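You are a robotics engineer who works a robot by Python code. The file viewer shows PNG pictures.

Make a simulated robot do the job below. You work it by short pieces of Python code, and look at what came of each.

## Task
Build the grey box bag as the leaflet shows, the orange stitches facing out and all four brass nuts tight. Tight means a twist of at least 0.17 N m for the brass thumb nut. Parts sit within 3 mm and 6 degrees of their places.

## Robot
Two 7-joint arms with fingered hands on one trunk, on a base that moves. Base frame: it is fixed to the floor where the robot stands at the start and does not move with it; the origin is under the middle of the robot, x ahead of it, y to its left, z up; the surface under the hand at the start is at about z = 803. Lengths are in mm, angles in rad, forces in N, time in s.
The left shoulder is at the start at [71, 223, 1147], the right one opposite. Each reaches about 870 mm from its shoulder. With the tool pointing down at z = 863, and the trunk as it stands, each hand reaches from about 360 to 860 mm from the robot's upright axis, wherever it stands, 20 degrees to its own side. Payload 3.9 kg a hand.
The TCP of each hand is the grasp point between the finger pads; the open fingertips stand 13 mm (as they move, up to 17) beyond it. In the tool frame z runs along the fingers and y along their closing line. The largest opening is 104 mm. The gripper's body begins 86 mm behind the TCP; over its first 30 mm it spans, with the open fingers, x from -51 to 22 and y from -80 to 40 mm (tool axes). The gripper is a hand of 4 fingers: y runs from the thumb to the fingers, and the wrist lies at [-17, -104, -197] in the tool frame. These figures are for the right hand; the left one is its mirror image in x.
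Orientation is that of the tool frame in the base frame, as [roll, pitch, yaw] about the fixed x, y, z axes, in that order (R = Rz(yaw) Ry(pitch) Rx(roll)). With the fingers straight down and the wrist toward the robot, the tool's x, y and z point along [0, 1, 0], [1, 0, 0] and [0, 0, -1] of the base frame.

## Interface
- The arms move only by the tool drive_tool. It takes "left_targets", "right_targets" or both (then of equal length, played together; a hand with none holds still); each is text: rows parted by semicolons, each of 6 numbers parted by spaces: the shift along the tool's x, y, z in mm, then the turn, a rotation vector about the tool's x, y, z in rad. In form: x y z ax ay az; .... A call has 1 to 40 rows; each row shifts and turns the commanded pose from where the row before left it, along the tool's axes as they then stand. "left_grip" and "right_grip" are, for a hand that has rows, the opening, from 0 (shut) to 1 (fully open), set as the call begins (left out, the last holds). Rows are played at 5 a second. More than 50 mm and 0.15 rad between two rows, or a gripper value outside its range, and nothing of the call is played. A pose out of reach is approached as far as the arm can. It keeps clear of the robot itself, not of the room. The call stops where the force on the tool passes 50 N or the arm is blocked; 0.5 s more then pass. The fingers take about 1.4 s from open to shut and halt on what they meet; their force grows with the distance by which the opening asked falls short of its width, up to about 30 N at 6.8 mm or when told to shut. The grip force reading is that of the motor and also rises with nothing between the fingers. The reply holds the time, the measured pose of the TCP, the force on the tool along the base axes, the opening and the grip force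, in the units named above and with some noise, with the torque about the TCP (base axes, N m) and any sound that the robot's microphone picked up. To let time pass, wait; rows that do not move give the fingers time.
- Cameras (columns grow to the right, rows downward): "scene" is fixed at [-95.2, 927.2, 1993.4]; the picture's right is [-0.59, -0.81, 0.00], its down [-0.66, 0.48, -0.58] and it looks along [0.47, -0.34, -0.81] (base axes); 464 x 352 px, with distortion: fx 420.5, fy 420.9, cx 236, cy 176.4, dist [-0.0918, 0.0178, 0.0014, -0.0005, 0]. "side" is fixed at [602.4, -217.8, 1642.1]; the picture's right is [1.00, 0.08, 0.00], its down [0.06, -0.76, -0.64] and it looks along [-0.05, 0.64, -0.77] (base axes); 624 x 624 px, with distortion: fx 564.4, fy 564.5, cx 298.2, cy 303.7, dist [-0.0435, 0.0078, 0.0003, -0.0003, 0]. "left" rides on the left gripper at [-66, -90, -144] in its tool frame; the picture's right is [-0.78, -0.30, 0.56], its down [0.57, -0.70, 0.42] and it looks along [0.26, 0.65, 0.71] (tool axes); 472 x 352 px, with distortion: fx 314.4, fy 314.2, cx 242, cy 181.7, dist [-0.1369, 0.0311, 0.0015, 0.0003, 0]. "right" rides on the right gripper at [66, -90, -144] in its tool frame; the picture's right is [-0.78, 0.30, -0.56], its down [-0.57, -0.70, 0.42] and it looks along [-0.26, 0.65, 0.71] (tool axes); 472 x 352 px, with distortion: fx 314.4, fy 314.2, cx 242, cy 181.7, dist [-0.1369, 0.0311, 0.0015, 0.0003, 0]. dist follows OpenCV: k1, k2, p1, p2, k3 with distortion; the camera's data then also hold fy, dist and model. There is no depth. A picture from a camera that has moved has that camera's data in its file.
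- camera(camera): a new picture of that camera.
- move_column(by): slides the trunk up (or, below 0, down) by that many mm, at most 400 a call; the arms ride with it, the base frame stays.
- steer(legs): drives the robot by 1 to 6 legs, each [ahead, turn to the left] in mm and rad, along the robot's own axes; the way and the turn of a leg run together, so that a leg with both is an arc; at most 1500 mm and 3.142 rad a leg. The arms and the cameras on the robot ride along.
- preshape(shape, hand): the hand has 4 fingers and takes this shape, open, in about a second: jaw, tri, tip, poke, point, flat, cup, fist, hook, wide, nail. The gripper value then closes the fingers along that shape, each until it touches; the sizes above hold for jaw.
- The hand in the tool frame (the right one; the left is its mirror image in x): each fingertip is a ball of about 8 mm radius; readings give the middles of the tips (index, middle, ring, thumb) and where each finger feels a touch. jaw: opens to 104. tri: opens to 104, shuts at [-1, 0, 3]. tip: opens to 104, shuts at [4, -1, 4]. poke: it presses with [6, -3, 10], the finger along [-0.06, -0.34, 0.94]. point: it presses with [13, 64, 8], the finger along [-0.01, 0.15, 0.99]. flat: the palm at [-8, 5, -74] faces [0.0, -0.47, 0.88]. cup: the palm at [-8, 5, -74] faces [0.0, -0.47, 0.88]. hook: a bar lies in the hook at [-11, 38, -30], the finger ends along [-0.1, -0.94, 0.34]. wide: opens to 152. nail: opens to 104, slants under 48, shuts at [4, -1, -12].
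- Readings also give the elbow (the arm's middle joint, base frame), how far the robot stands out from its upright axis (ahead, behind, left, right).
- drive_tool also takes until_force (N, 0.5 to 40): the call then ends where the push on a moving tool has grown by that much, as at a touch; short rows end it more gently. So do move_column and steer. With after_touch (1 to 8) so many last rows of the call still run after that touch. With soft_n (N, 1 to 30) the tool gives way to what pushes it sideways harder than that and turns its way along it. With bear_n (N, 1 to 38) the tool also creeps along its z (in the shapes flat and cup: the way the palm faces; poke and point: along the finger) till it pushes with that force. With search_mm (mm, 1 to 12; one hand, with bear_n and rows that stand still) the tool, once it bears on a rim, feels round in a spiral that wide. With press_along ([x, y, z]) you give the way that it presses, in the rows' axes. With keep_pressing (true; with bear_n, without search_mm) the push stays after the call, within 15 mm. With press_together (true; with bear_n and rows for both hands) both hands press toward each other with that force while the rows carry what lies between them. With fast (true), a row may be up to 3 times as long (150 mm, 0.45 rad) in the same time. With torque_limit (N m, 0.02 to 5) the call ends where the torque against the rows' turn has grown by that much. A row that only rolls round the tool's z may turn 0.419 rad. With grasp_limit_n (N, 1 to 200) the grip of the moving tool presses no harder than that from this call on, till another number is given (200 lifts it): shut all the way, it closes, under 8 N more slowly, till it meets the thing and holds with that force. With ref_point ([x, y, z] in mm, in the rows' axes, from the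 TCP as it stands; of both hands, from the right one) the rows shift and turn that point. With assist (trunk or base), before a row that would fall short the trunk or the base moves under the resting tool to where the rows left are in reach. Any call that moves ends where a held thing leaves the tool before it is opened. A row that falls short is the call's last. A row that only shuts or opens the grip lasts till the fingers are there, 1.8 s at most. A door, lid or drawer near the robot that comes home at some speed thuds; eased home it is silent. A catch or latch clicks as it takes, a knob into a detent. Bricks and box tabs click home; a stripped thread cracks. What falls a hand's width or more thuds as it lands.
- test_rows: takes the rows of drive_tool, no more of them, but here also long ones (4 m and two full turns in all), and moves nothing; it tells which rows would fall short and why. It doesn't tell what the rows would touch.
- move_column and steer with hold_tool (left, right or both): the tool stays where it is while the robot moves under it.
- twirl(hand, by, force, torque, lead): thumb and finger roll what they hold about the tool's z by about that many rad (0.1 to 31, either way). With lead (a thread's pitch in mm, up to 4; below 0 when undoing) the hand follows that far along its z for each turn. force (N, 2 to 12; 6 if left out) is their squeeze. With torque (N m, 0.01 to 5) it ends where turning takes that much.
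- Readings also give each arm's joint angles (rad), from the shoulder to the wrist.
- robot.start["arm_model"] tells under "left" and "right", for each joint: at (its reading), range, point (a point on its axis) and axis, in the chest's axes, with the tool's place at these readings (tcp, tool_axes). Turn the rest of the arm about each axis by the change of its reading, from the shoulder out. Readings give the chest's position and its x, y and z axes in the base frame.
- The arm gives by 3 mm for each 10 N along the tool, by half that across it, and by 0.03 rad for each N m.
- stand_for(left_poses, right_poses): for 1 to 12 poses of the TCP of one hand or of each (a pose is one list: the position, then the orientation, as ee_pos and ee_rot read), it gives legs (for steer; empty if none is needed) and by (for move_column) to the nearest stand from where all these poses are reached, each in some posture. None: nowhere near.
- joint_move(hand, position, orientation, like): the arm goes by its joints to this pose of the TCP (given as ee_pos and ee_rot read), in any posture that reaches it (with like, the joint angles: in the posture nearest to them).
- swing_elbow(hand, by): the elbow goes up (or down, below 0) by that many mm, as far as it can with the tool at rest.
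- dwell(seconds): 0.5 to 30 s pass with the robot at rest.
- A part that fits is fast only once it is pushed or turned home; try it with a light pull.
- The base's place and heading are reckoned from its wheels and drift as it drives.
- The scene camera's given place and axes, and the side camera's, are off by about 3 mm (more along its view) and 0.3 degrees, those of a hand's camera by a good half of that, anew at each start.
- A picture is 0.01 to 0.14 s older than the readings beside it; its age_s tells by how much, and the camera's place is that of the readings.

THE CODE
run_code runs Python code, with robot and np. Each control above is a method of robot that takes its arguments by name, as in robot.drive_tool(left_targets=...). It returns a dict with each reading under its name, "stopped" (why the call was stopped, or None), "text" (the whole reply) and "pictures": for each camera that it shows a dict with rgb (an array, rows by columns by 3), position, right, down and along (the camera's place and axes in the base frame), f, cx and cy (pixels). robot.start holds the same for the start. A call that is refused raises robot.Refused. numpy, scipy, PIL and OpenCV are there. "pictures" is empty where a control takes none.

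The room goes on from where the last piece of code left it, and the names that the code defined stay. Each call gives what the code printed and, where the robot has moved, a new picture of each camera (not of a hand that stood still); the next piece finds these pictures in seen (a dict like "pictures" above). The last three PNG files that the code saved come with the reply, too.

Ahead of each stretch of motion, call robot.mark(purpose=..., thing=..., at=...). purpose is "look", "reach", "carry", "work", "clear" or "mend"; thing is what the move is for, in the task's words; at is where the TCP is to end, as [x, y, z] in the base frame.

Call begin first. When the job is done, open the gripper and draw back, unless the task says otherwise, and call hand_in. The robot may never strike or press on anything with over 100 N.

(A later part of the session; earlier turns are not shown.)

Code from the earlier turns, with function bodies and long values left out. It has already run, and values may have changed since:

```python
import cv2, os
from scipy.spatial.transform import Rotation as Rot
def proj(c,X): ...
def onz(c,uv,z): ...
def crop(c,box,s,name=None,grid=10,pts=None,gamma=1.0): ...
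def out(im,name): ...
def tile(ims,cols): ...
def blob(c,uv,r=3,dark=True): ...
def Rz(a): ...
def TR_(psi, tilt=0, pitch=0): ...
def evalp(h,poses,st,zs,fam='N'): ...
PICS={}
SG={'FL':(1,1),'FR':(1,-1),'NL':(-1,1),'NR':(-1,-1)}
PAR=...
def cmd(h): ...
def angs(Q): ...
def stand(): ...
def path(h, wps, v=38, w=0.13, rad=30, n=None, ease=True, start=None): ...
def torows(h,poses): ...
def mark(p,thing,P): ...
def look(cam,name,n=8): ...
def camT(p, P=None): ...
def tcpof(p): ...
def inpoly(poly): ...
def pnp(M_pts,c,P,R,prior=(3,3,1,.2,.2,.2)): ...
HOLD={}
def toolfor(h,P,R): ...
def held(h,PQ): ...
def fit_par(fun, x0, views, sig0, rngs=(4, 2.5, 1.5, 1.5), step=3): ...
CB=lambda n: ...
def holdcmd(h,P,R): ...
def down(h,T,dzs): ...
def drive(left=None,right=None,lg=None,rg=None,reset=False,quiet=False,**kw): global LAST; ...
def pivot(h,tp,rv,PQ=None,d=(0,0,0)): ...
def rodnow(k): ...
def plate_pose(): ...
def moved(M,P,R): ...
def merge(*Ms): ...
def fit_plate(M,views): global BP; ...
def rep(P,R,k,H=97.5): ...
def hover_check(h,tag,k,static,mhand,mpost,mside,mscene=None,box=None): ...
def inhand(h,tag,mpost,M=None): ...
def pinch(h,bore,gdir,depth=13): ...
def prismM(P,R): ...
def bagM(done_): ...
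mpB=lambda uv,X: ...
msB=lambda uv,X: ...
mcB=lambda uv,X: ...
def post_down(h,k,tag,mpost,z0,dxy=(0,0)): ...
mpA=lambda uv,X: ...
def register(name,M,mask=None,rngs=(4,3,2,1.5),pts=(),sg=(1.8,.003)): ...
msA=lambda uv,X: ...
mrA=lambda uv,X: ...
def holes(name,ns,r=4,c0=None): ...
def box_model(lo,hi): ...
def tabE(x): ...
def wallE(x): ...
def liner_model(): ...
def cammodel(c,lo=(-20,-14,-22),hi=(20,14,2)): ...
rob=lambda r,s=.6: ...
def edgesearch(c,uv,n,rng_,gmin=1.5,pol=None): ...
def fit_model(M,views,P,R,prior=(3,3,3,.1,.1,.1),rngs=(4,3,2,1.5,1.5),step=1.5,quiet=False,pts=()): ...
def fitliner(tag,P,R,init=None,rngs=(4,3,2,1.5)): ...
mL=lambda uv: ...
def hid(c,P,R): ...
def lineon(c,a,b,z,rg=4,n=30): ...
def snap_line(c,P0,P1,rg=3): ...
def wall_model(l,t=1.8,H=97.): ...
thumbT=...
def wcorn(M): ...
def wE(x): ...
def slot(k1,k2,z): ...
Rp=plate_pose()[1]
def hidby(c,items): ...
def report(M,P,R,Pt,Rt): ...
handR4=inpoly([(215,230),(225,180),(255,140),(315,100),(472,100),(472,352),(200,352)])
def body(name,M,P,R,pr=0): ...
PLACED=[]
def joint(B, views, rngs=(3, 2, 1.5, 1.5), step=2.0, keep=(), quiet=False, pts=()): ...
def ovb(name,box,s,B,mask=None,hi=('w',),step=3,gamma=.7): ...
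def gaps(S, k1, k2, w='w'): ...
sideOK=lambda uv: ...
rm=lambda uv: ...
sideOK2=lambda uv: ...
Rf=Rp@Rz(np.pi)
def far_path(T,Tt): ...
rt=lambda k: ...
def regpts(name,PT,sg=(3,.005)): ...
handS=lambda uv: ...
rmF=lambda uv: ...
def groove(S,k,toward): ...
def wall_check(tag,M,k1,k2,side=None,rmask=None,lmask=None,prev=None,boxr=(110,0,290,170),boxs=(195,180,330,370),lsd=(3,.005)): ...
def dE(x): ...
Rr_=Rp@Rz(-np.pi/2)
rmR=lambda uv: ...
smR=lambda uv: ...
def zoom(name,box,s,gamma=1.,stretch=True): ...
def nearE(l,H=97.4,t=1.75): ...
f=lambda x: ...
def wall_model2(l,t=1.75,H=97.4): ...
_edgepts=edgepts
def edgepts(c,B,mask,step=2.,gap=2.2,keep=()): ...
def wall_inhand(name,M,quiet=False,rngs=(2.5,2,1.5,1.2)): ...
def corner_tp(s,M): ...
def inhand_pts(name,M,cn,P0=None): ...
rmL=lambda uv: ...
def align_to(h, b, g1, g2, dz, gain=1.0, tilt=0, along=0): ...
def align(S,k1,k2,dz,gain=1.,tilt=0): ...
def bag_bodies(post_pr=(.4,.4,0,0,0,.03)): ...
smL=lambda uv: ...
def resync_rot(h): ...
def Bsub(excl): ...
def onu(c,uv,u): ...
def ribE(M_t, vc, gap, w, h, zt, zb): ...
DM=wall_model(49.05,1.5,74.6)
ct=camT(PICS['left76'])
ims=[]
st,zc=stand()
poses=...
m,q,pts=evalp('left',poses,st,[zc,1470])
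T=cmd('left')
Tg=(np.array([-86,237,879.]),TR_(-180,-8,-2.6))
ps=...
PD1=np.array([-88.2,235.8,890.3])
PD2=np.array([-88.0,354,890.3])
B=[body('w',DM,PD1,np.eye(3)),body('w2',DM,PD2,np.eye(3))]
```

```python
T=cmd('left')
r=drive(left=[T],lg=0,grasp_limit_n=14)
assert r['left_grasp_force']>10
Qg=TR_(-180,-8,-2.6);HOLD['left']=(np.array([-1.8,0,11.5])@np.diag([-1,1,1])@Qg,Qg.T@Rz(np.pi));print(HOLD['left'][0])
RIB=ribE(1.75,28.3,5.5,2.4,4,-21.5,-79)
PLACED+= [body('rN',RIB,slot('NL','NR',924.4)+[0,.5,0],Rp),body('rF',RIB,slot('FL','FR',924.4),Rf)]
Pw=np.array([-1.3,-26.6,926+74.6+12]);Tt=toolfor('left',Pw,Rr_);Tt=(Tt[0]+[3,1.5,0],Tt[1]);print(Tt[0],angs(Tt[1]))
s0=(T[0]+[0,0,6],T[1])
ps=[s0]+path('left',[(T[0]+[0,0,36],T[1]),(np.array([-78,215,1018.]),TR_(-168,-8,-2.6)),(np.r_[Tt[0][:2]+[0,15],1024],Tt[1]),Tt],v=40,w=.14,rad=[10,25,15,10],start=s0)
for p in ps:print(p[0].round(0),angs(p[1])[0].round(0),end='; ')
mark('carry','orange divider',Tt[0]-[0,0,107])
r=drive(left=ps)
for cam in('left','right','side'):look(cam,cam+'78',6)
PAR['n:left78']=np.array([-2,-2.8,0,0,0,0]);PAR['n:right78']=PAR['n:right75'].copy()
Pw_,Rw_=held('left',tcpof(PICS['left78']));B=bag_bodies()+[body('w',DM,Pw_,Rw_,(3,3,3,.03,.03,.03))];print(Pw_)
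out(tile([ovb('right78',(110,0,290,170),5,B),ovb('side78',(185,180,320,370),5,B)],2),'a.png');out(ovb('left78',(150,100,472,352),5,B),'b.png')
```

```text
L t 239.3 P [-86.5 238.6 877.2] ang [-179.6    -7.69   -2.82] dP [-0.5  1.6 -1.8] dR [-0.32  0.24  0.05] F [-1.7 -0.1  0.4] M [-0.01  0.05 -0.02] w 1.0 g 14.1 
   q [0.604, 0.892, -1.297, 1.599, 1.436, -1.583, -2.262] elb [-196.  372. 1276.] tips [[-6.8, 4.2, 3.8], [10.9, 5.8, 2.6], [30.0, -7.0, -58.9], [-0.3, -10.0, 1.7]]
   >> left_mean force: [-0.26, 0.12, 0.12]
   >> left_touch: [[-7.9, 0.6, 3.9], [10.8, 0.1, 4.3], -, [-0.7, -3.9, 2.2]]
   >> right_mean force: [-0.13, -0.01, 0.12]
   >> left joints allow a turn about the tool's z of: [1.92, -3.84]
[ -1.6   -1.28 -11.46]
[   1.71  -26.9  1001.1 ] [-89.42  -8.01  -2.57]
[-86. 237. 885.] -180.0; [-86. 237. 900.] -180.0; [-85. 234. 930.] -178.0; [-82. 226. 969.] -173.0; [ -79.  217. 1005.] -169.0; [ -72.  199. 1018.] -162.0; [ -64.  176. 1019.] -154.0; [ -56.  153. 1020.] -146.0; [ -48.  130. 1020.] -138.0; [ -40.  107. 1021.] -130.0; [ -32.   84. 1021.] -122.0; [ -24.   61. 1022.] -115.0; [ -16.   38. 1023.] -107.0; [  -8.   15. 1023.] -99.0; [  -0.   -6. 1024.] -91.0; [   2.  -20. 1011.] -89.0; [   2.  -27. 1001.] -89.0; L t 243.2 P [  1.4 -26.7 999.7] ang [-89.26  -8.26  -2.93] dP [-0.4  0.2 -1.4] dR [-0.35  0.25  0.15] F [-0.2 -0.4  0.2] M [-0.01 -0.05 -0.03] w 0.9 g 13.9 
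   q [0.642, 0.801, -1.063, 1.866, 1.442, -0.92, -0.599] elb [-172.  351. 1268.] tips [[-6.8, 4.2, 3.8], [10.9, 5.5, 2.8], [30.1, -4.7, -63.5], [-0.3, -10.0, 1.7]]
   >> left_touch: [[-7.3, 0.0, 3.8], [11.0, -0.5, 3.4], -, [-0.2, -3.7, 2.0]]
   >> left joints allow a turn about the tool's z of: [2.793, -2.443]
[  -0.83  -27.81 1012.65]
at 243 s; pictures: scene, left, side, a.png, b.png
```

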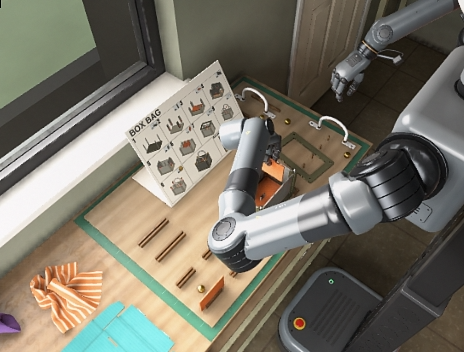

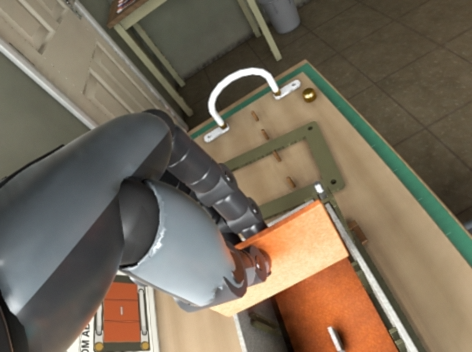

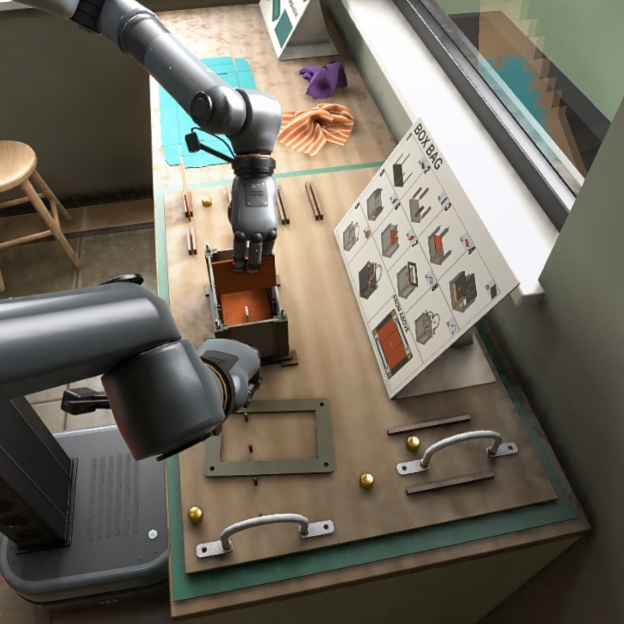

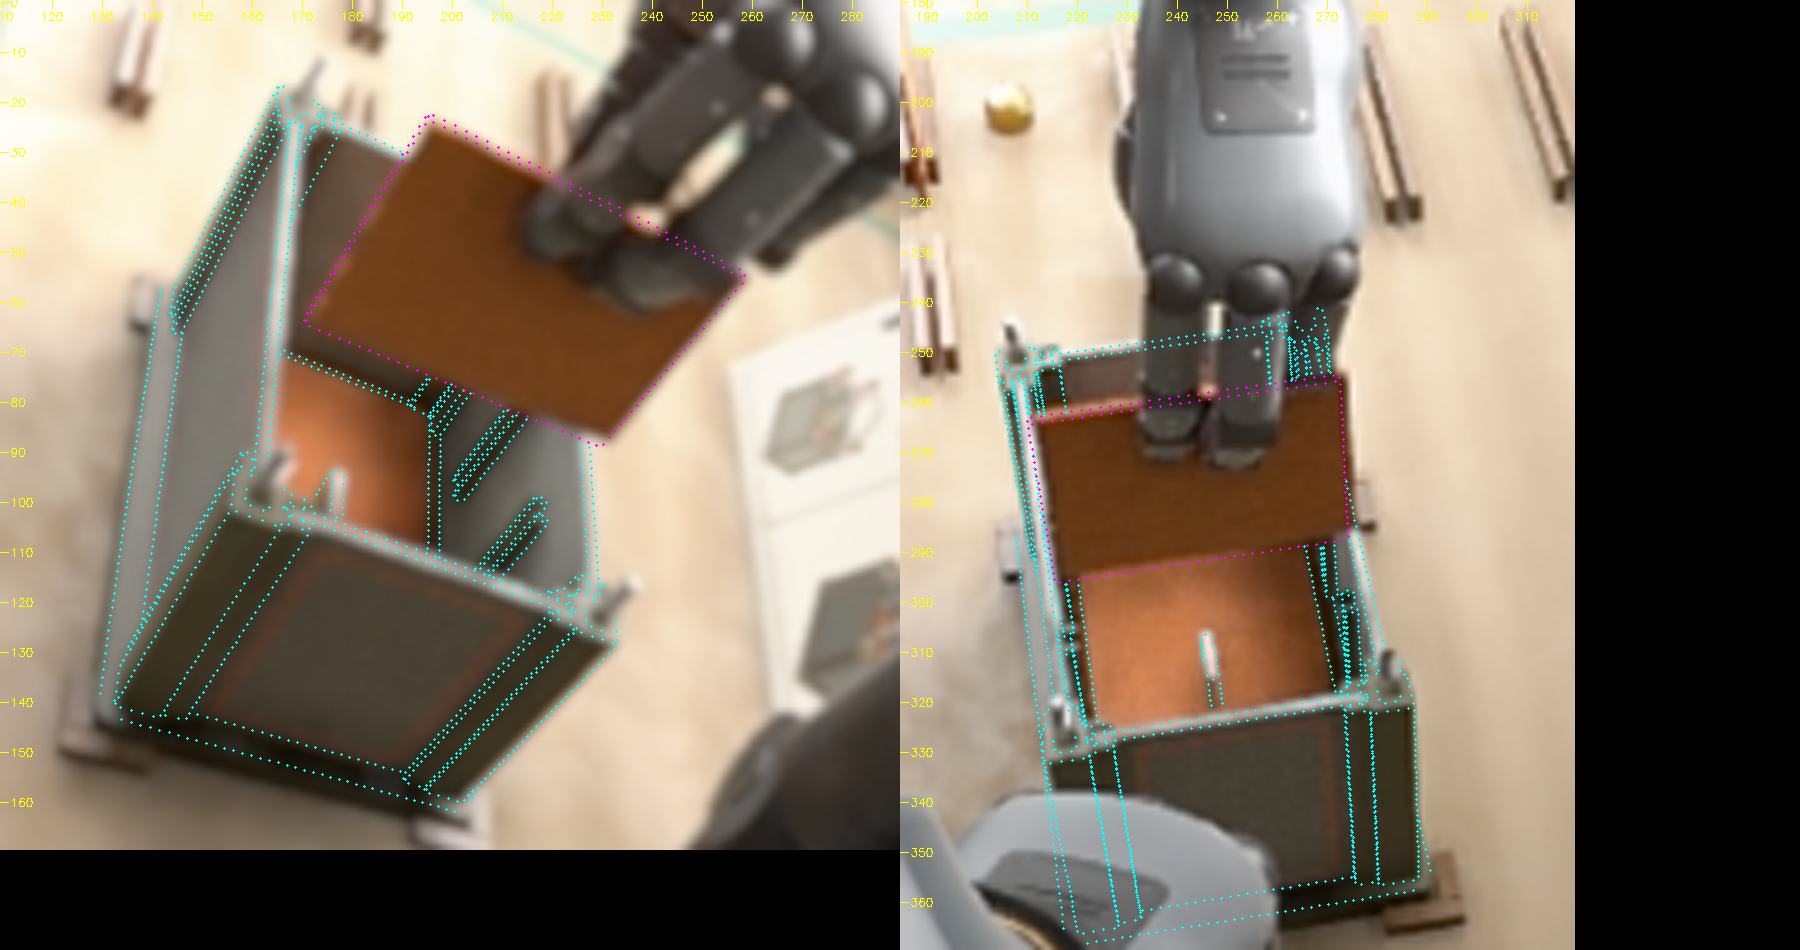

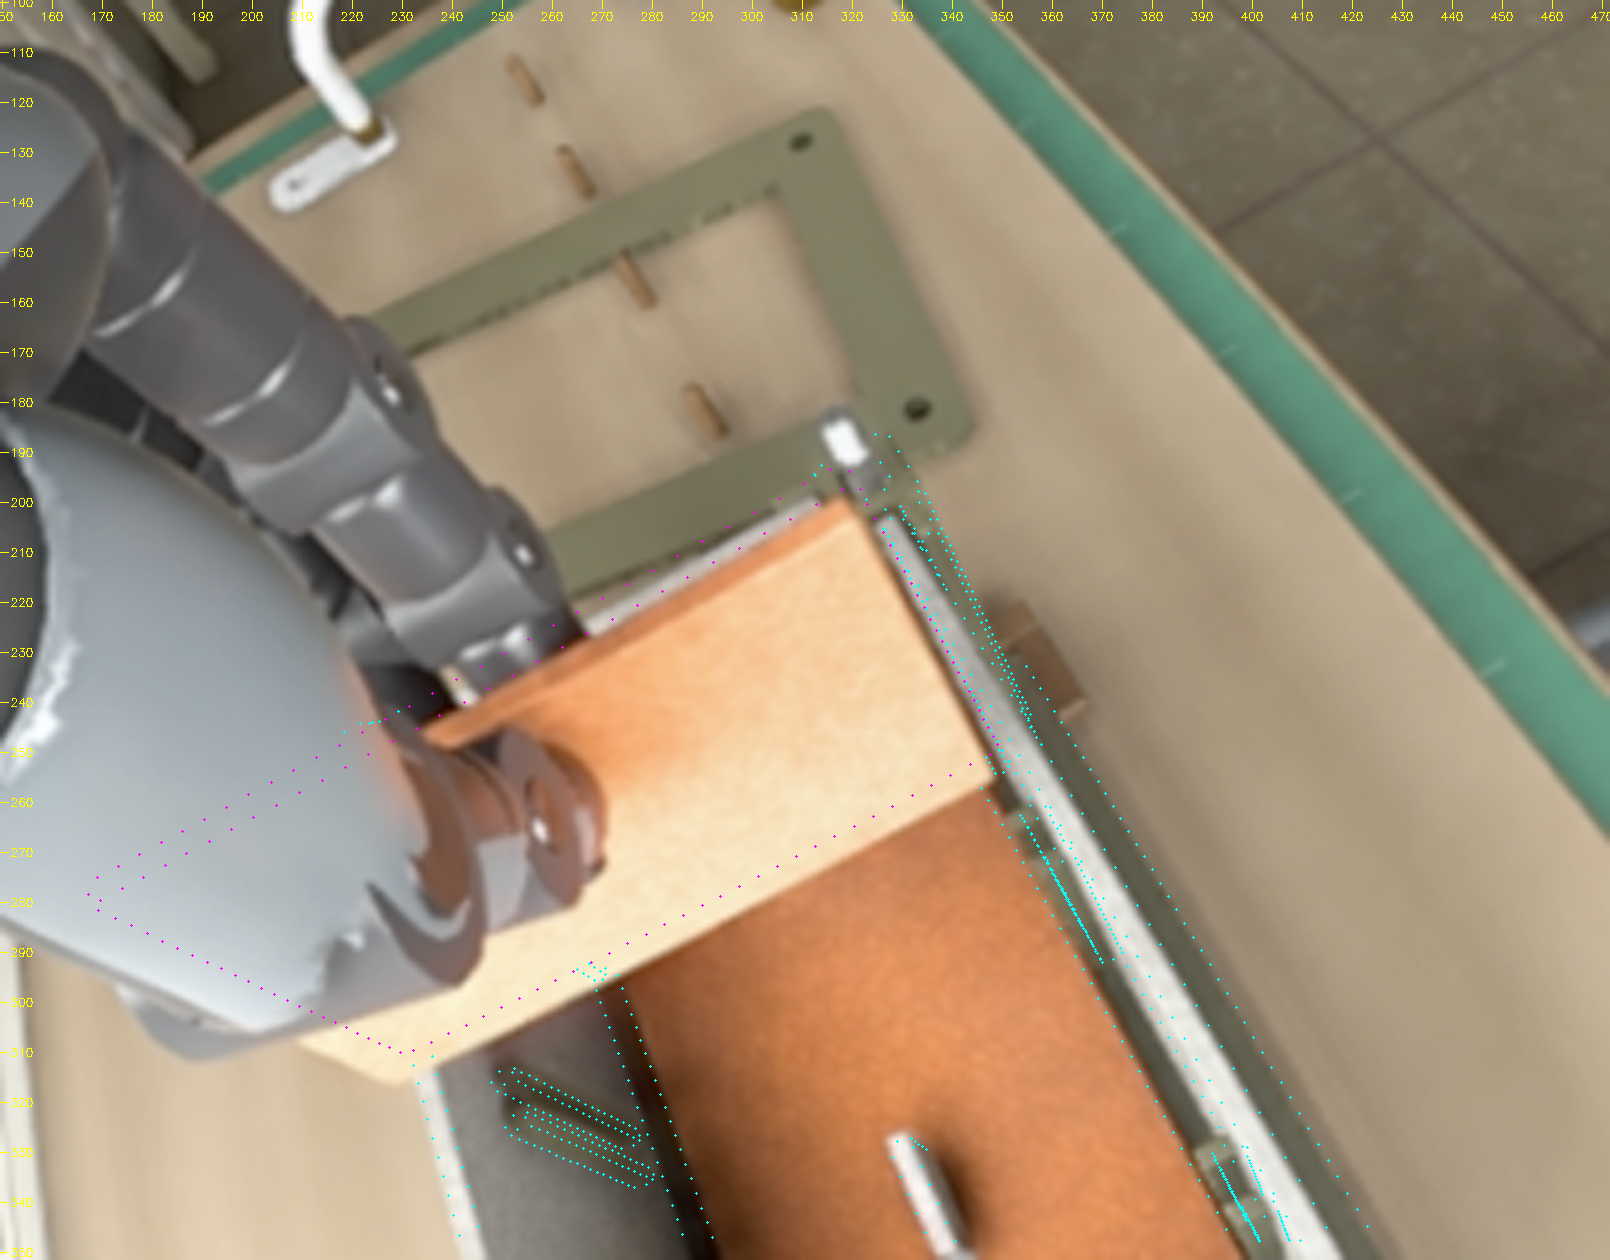

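```python
def inhand_dims(name,cn,l,H,t):
    c=camT(PICS[name])
    P,R=pnp([(c,X,np.array(uv,float)) for X,uv in zip([(-t,-l,0),(-t,-l,-H),(-t,l,-H)],cn)],c,*HOLD['left'],prior=(2,2,2,.1,.1,.1))
    f=lambda x:[(Rot.from_rotvec(x[6:]).as_matrix()@R@a+P+x[3:6],Rot.from_rotvec(x[6:]).as_matrix()@R@b+P+x[3:6]) for a,b in nearE(x[0],x[1],x[2])]
    x=fit_par(f,[l,H,t,0,0,0,0,0,0],[(c,lambda uv,X:~thumbT(uv))],[1,1,.3,2,2,2,.1,.1,.1],rngs=(1.5,1.2,1.2),step=1.5);print(x[:3])
    HOLD['left']=(P+x[3:6],Rot.from_rotvec(x[6:]).as_matrix()@R);print(HOLD['left'][0]);return x[:3]
inhand_dims('left78',[(320.5,202.5),(348.7,254.5),(228.5,316.5)],49.05,74.6,1.5)
Pw_,Rw_=held('left',tcpof(PICS['left78']));B=bag_bodies()+[body('w',DM,Pw_,Rw_,(3,3,3,.03,.03,.03))];print(Pw_)
def freewalls(B):
    for b in B:
        if b['name'] in('wN','wF'):b['pr']=np.array([.6,.01,1,.002,.004,.003])
        if b['name'] in('wR','wL'):b['pr']=np.array([.01,.6,1,.004,.002,.004])
        if b['name'] in('rN','rF'):b['pr']=np.array([.5,1.5,.01,0,0,0])
        if b['name'] in SG:b['pr'][2]=1
    return B
rmD=lambda uv:~handR4(uv)&~inpoly([(212,52),(214,35),(235,0),(300,0),(300,50),(256,52),(240,66)])(uv)
smD=lambda uv:~inpoly([(226,170),(280,170),(275,252),(261,256),(260,276),(231,275)])(uv)&~inpoly([(190,340),(225,335),(262,348),(262,420),(190,420)])(uv)
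S=joint(freewalls(B),[('left78',lambda uv:~thumbT(uv),1,(3,.005)),('right78',rmD,.8,(2,.005)),('side78',smD,1.2,(.3,.0003))],keep=('w','rN','rF'),rngs=(3,2.5,2,1.5,1.5))
def dgaps(S,side):
    b=S['w'];lo,hi=b['M']['B'][0];G=[]
    for rn,wn in(('rF','wF'),('rN','wN')):
        r_=S[rn];sv=side*np.sign(r_['R'][1,1]);g=r_['P']+r_['R']@[3.75,sv*28.3,-21.5];G.append(g)
        s=np.sign((g-b['P'])@b['R'][:,1]);cn=b['P']+b['R']@[0,s*hi[1],lo[2]];w=S[wn]
        print('  ',rn,'across %.2f height %.2f'%((cn-g)[1],(cn-g)[2]),'end gap to the wall %.2f'%((cn-w['P'])@w['R'][:,0]-1.75),'slot',g)
    print('   rot',np.degrees(Rot.from_matrix(b['R']).as_euler('xyz')));return G
G=dgaps(S,-1)
out(tile([ovb('right78',(110,0,290,170),5,S),ovb('side78',(195,230,300,370),6,S)],2),'a.png');out(ovb('left78',(200,170,440,352),7,S),'b.png')
```

```text
left78 [-0.0, 0.02, 0.0, 0.0, -0.0]
[49.3  74.56  1.51]
[  0.49  -4.53 -11.16]
[   1.16  -24.57 1011.9 ]
   FL [ 0.   -0.    0.    0.    0.    0.01]
   FR [-0.17  0.25  0.29  0.    0.    0.26]
   NL [ 0.27 -0.02  0.06  0.    0.    0.18]
   NR [ 0.18  0.1   0.19  0.    0.   -2.3 ]
   wN [ 0.81 -0.   -0.78 -0.01 -0.03  0.32]
   wF [ 0.38  0.    0.98  0.01  0.21 -0.07]
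   wR [ 0.   -0.26  1.24  0.03  0.    0.03]
   wL [-0.   -0.02 -0.06 -0.   -0.    0.  ]
   rN [ 0.92 -0.2  -0.    0.    0.    0.  ]
   rF [-0.55  0.31  0.    0.    0.    0.  ]
   w [ 0.23  0.09  0.16  0.09 -0.12  0.38]
   left78 [-1.3  -2.22  0.92 -0.05  0.18  0.12] med 0.25 [('rN', 174, 0.3), ('rF', 152, 0.57), ('w', 135, 0.13)]
   right78 [-0.26 -0.24  1.55  0.23 -0.11  0.12] med 0.42 [('rF', 175, 0.44), ('w', 197, 0.28)]
   side78 [-0.17  0.03  0.05  0.    0.    0.  ] med 0.33 [('rN', 102, 0.5), ('rF', 186, 0.41), ('w', 149, 0.28)]
   rF across 2.79 height 35.13 end gap to the wall -1.05 slot [ 47.3  -26.56 902.9 ]
   rN across 1.16 height 34.00 end gap to the wall 4.45 slot [-49.26 -26.94 902.9 ]
   rot [  0.66  -0.25 -88.83]
at 243 s; pictures: a.png, b.png
```

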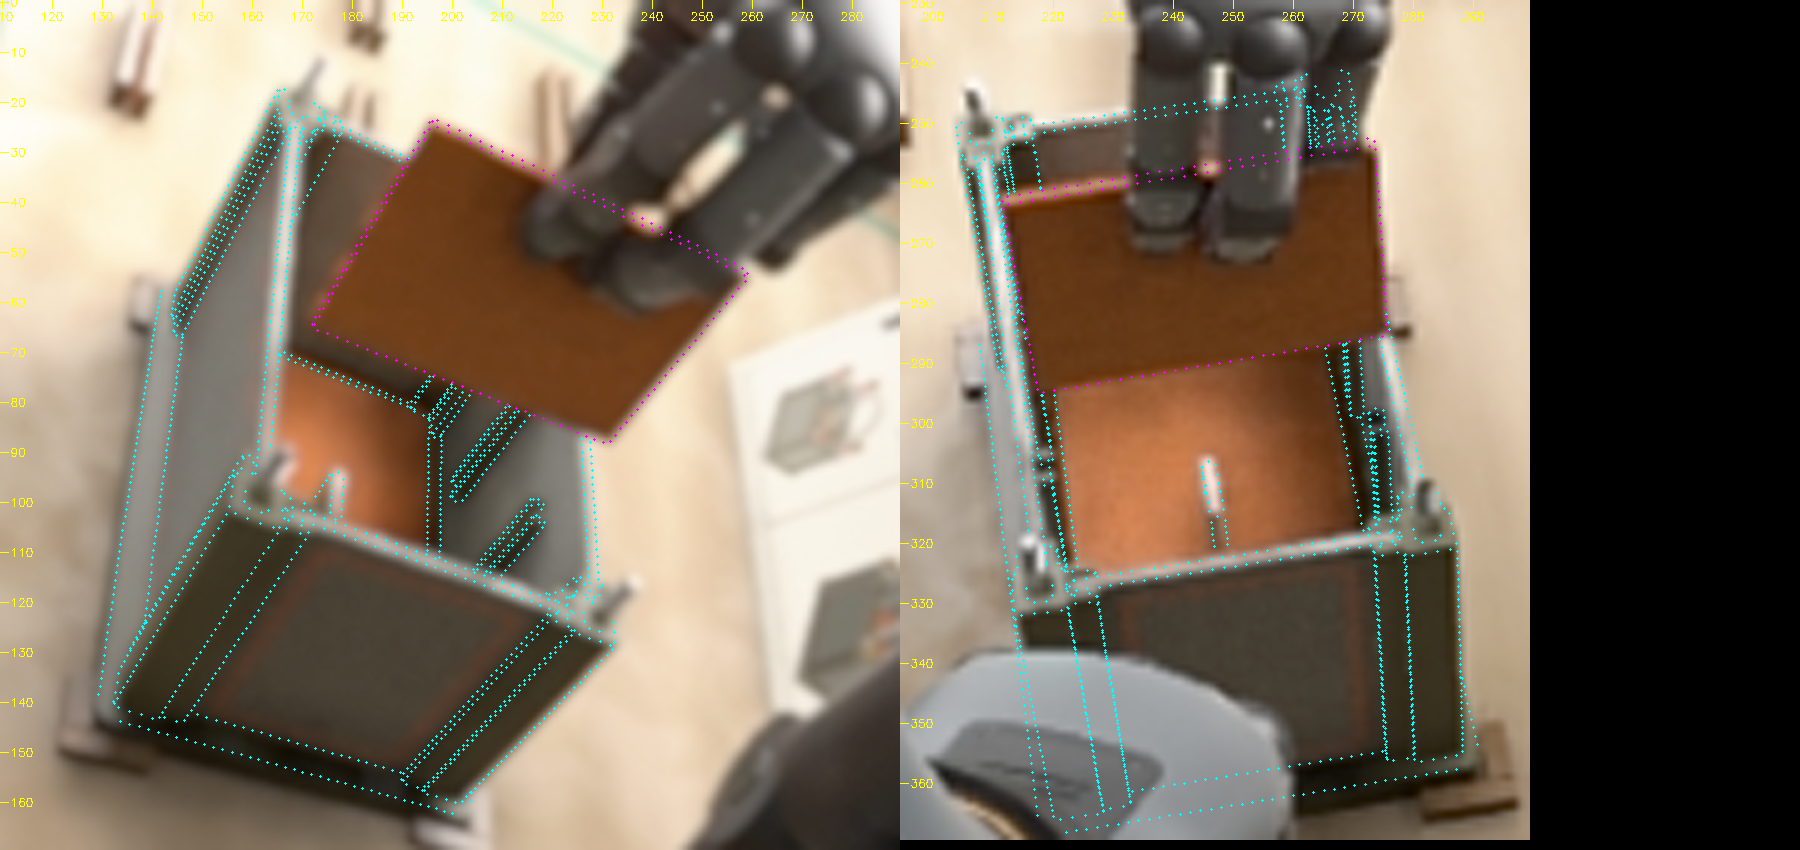

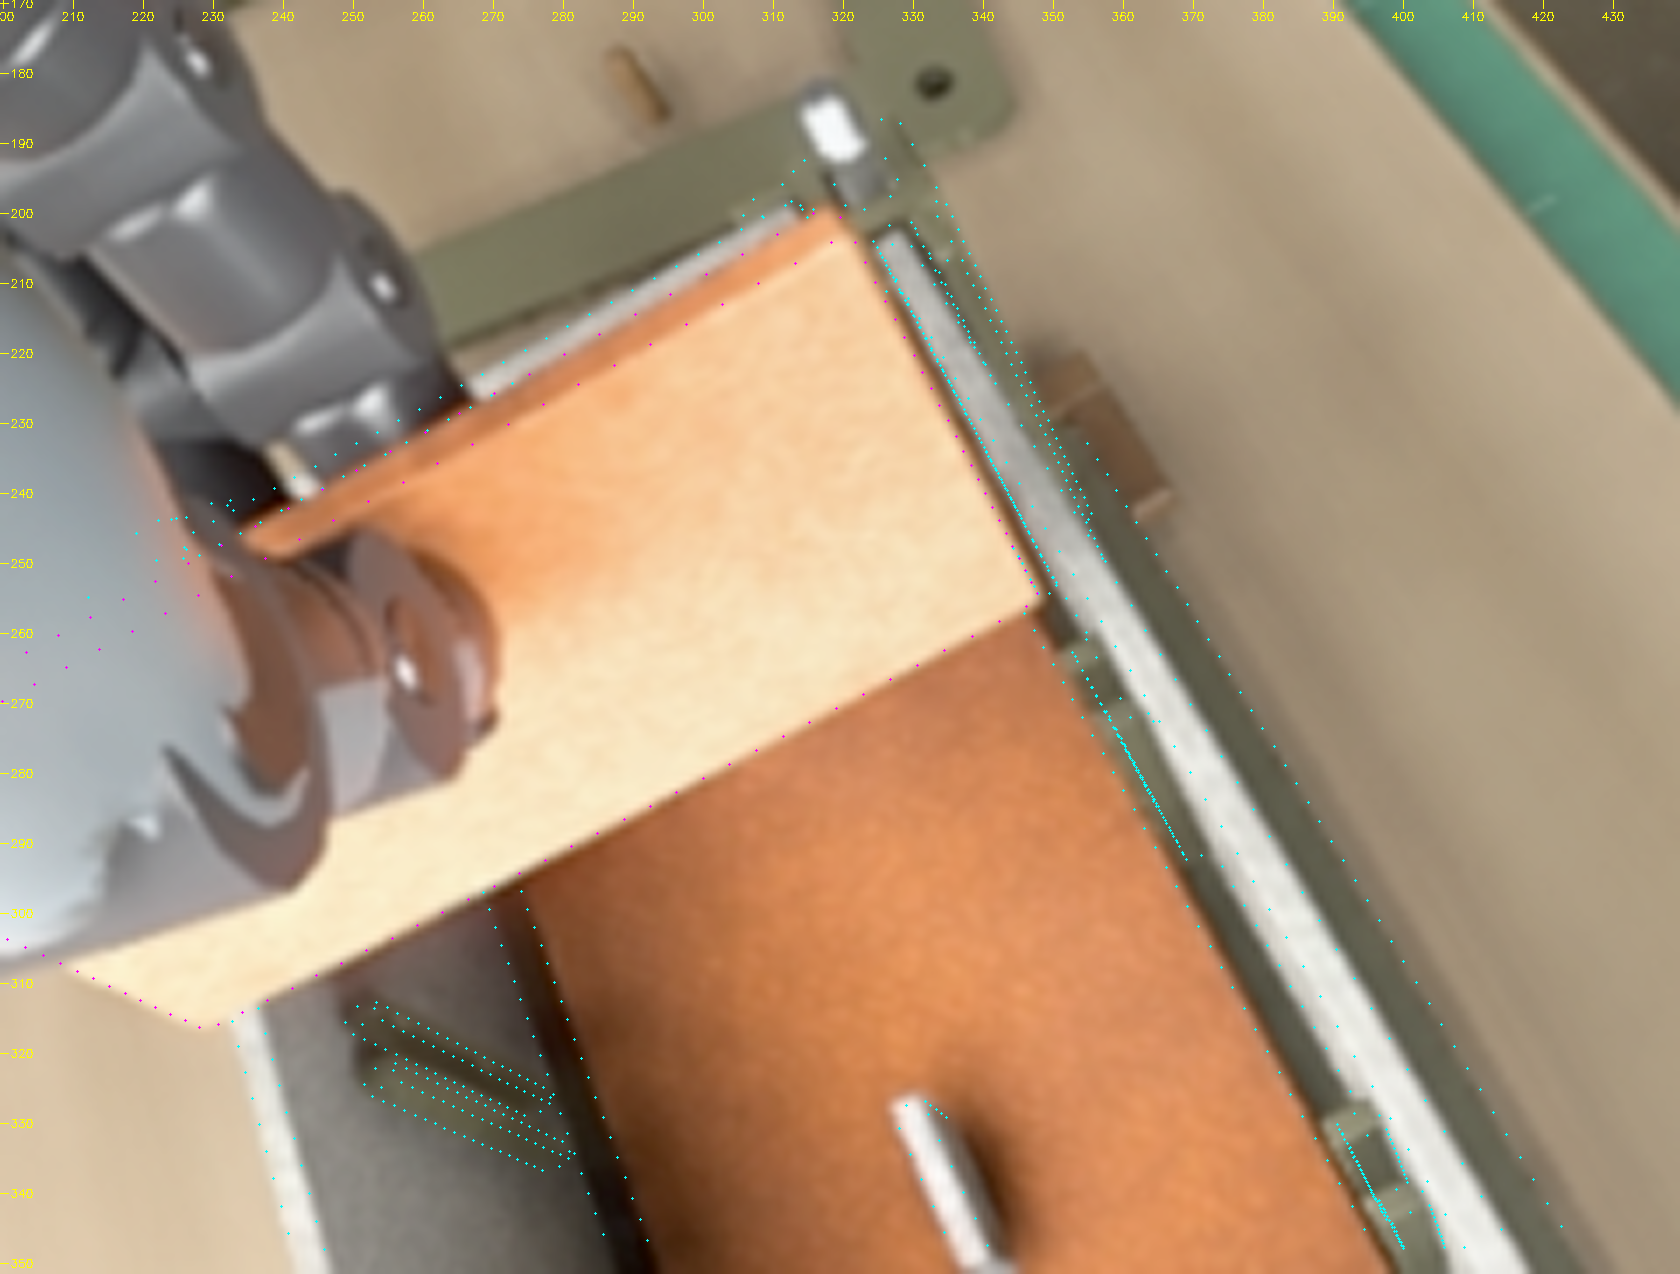

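```python
DM=wall_model(49.3,1.5,74.6)
def dalign(S,G,dz,gain=1.):
    b=S['w'];uc=(S['wF']['P'][0]+S['wN']['P'][0])/2;sh=np.array([uc-(G[0][0]+G[1][0])/2,0,0])
    return align_to('left',b,G[0]+sh,G[1]+sh,dz,gain)
def div_check(tag,side,prev,rm_,sm_):
    for cam in('left','right','side'):look(cam,cam+tag,6)
    for cam in('left','right'):PAR['n:'+cam+tag]=PAR['n:'+cam+prev].copy()
    P,Rr=wall_inhand('left'+tag,DM,True,rngs=(2,1.5,1.2));print('in hand change',P-HOLD['left'][0],np.degrees(Rot.from_matrix(Rr@HOLD['left'][1].T).as_rotvec()));HOLD['left']=(P,Rr)
    Pw,Rw=held('left',tcpof(PICS['left'+tag]))
    B=freewalls(bag_bodies())+[body('w',DM,Pw,Rw,(3,3,3,.03,.03,.03))]
    S=joint(B,[('left'+tag,lambda uv:~thumbT(uv),1,(3,.005)),('right'+tag,rm_,.8,(2,.005)),('side'+tag,sm_,1.2,(.3,.0003))],keep=('w',),quiet=True)
    G=dgaps(S,side)
    out(tile([ovb('right'+tag,(110,0,290,170),5,S),ovb('side'+tag,(195,230,300,370),6,S)],2),'a.png');out(tile([ovb('left'+tag,(325,225,385,285),9,S,step=1.5),ovb('left'+tag,(205,290,265,350),9,S,step=1.5),zoom('left'+tag,(325,225,385,285),9,.6),zoom('left'+tag,(205,290,265,350),9,.45)],2),'b.png')
    return S,G
T1=dalign(S,G,32,gain=.9)
r=drive(left=down('left',T1,[0,3,7,11,15,20,25,27]),until_force=2)
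rmD2=lambda uv:~handR4(uv)&~inpoly([(198,68),(200,50),(232,0),(300,0),(300,60),(245,68),(226,82)])(uv)
smD2=lambda uv:~inpoly([(226,170),(280,170),(275,264),(261,268),(260,288),(231,287)])(uv)&~inpoly([(190,340),(225,335),(262,348),(262,420),(190,420)])(uv)
S,G=div_check('79',-1,'78',rmD2,smD2)
```

```text
shift [-2.93 -1.97 -2.56] turn [ 0.24  0.66 -0.95]
L t 245.0 P [ -0.8 -28.7 970.6] ang [-90.26  -8.43  -2.64] dP [-0.4  0.2 -0.9] dR [-0.28 -0.17 -0.01] F [ 0.1 -0.5  0.1] M [-0.01 -0.02  0.02] w 0.6 g 13.6 
   q [0.628, 0.752, -1.093, 1.782, 1.438, -0.904, -0.665] elb [-174.  340. 1258.] tips [[-6.8, 4.2, 3.8], [10.4, 4.8, 4.4], [30.2, -3.8, -64.8], [-0.3, -10.0, 1.7]]
   >> left_touch: [[-7.9, -0.4, 3.0], [11.2, 0.0, 3.3], -, [-0.9, -4.7, 2.4]]
   >> left joints allow a turn about the tool's z of: [2.793, -2.618]
in hand change [ 0.56 -0.04  0.11] [ 0.27 -1.64  0.81]
   rF across 0.19 height 3.31 end gap to the wall 2.97 slot [ 47.74 -26.48 902.9 ]
   rN across 2.09 height 5.29 end gap to the wall 0.61 slot [-49.56 -26.75 902.9 ]
   rot [ -1.15   0.28 -90.95]
at 245 s; pictures: scene, left, side, a.png, b.png
```

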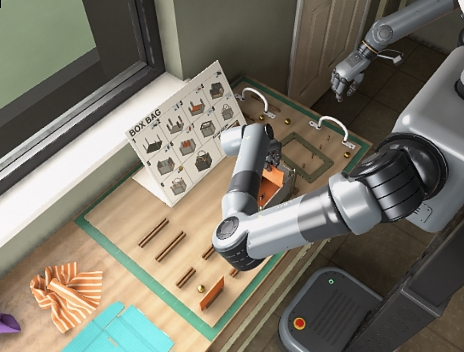

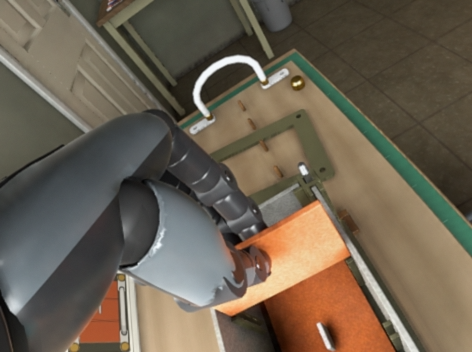

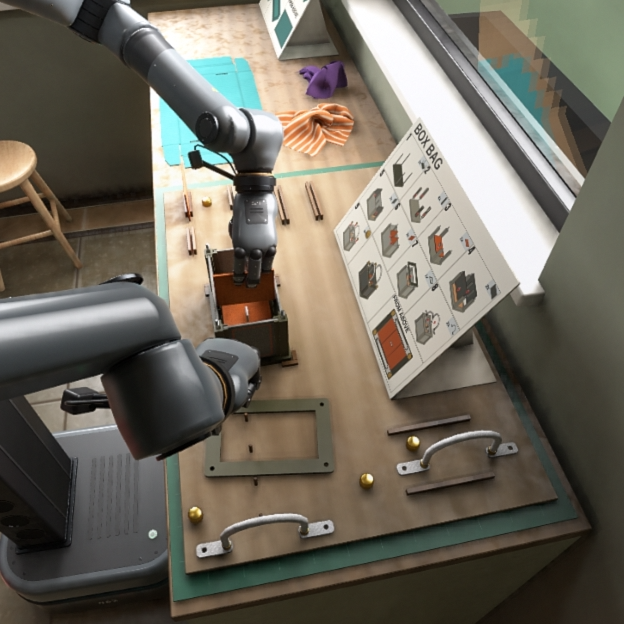

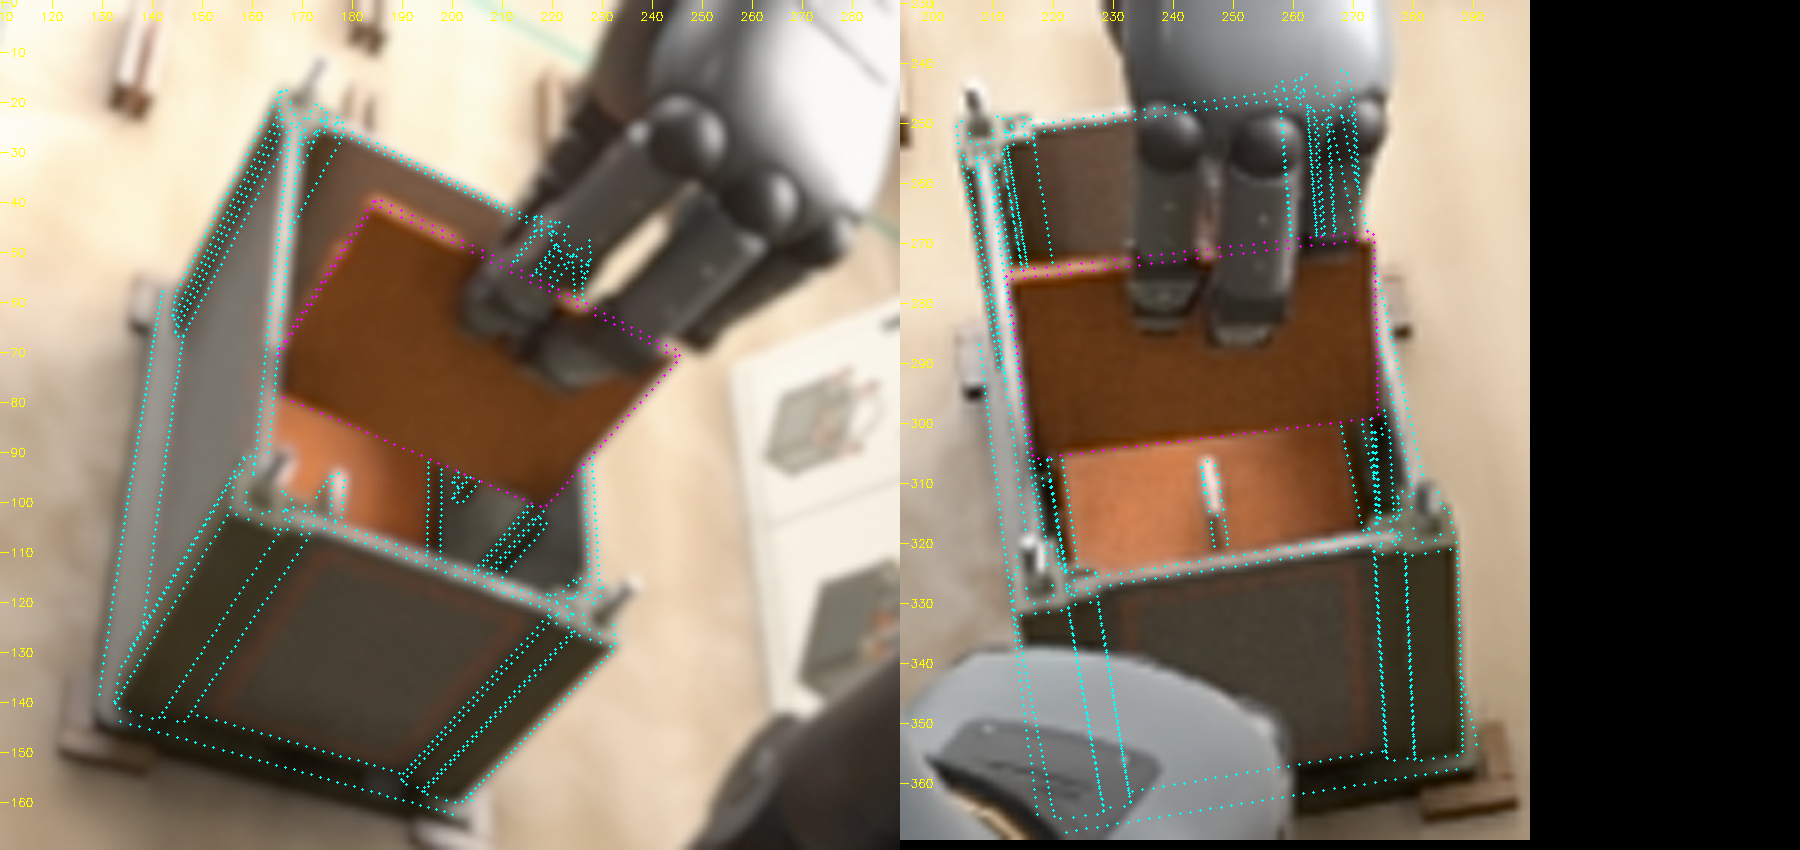

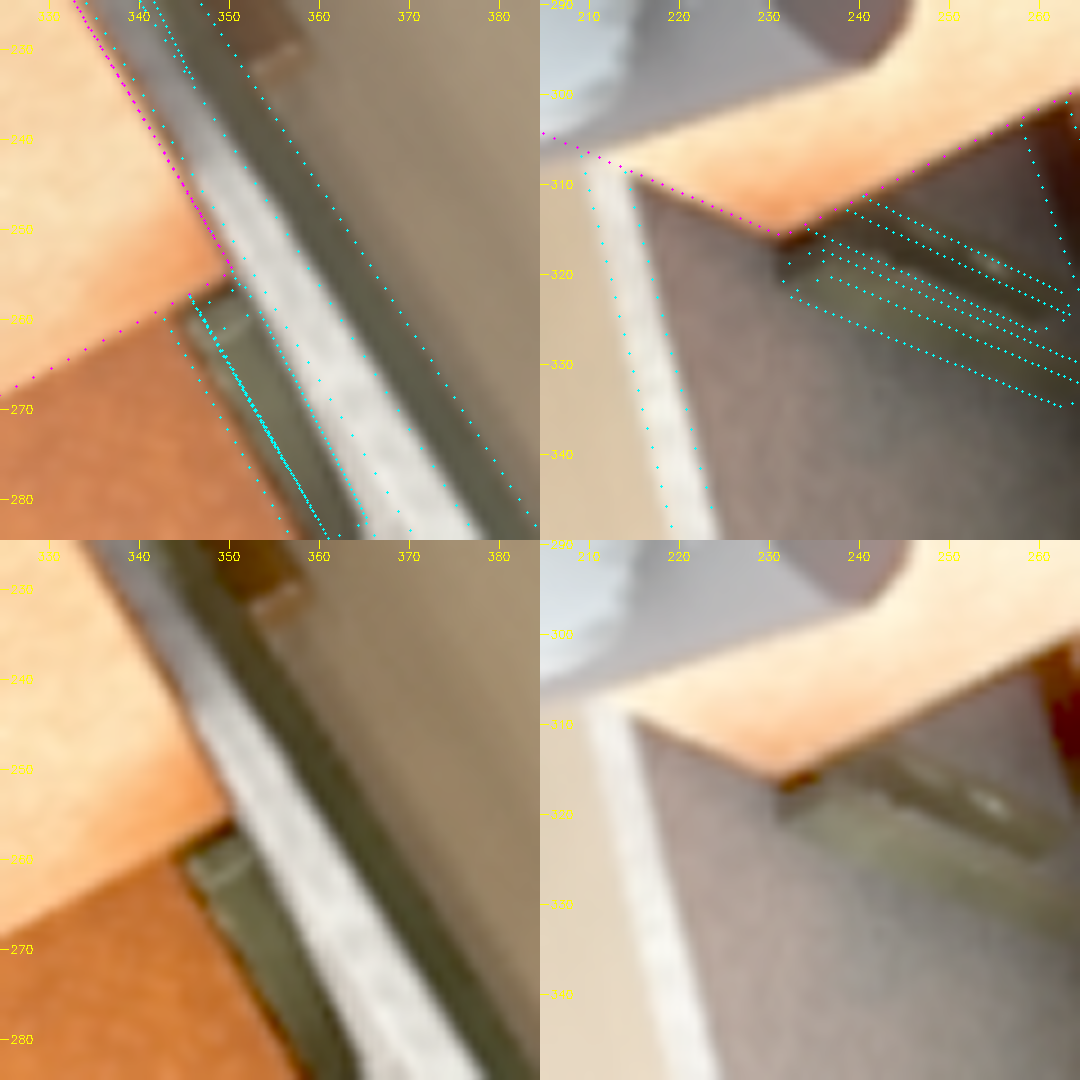

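```python
T1=dalign(S,G,4.2,gain=.95)
r=drive(left=down('left',T1,[0,0,1.5,3,5,7,10,13]),until_force=2)
S,G=div_check('80',-1,'79',rmD2,smD2)
```

```text
shift [ 1.07 -1.14 -0.1 ] turn [-0.29 -1.15  1.11]
L t 247.1 P [ -1.5 -29.  958.1] ang [-89.29  -7.52  -2.99] dP [-1.   0.7 -0.3] dR [-0.35 -0.   -0.05] F [ 0.3 -0.9  0. ] M [ 0.01 -0.02  0.  ] w 0.6 g 13.8 
   q [0.606, 0.74, -1.103, 1.765, 1.407, -0.864, -0.67] elb [-180.  341. 1252.] tips [[-6.8, 4.2, 3.8], [10.4, 4.8, 4.4], [30.2, -3.8, -64.8], [-0.3, -10.0, 1.7]]
   >> left_touch: [[-7.2, 0.5, 3.0], [10.4, -0.8, 3.5], -, [0.5, -3.7, 3.0]]
   >> left joints allow a turn about the tool's z of: [2.793, -2.618]
in hand change [-0.08 -0.28 -0.51] [ 0.75 -0.5   0.31]
   rF across 0.27 height -9.81 end gap to the wall 2.32 slot [ 47.71 -26.47 902.9 ]
   rN across 1.17 height -8.84 end gap to the wall 0.55 slot [-49.31 -26.85 902.9 ]
   rot [ -0.56   0.63 -90.31]
at 247 s; pictures: scene, left, side, a.png, b.png
```

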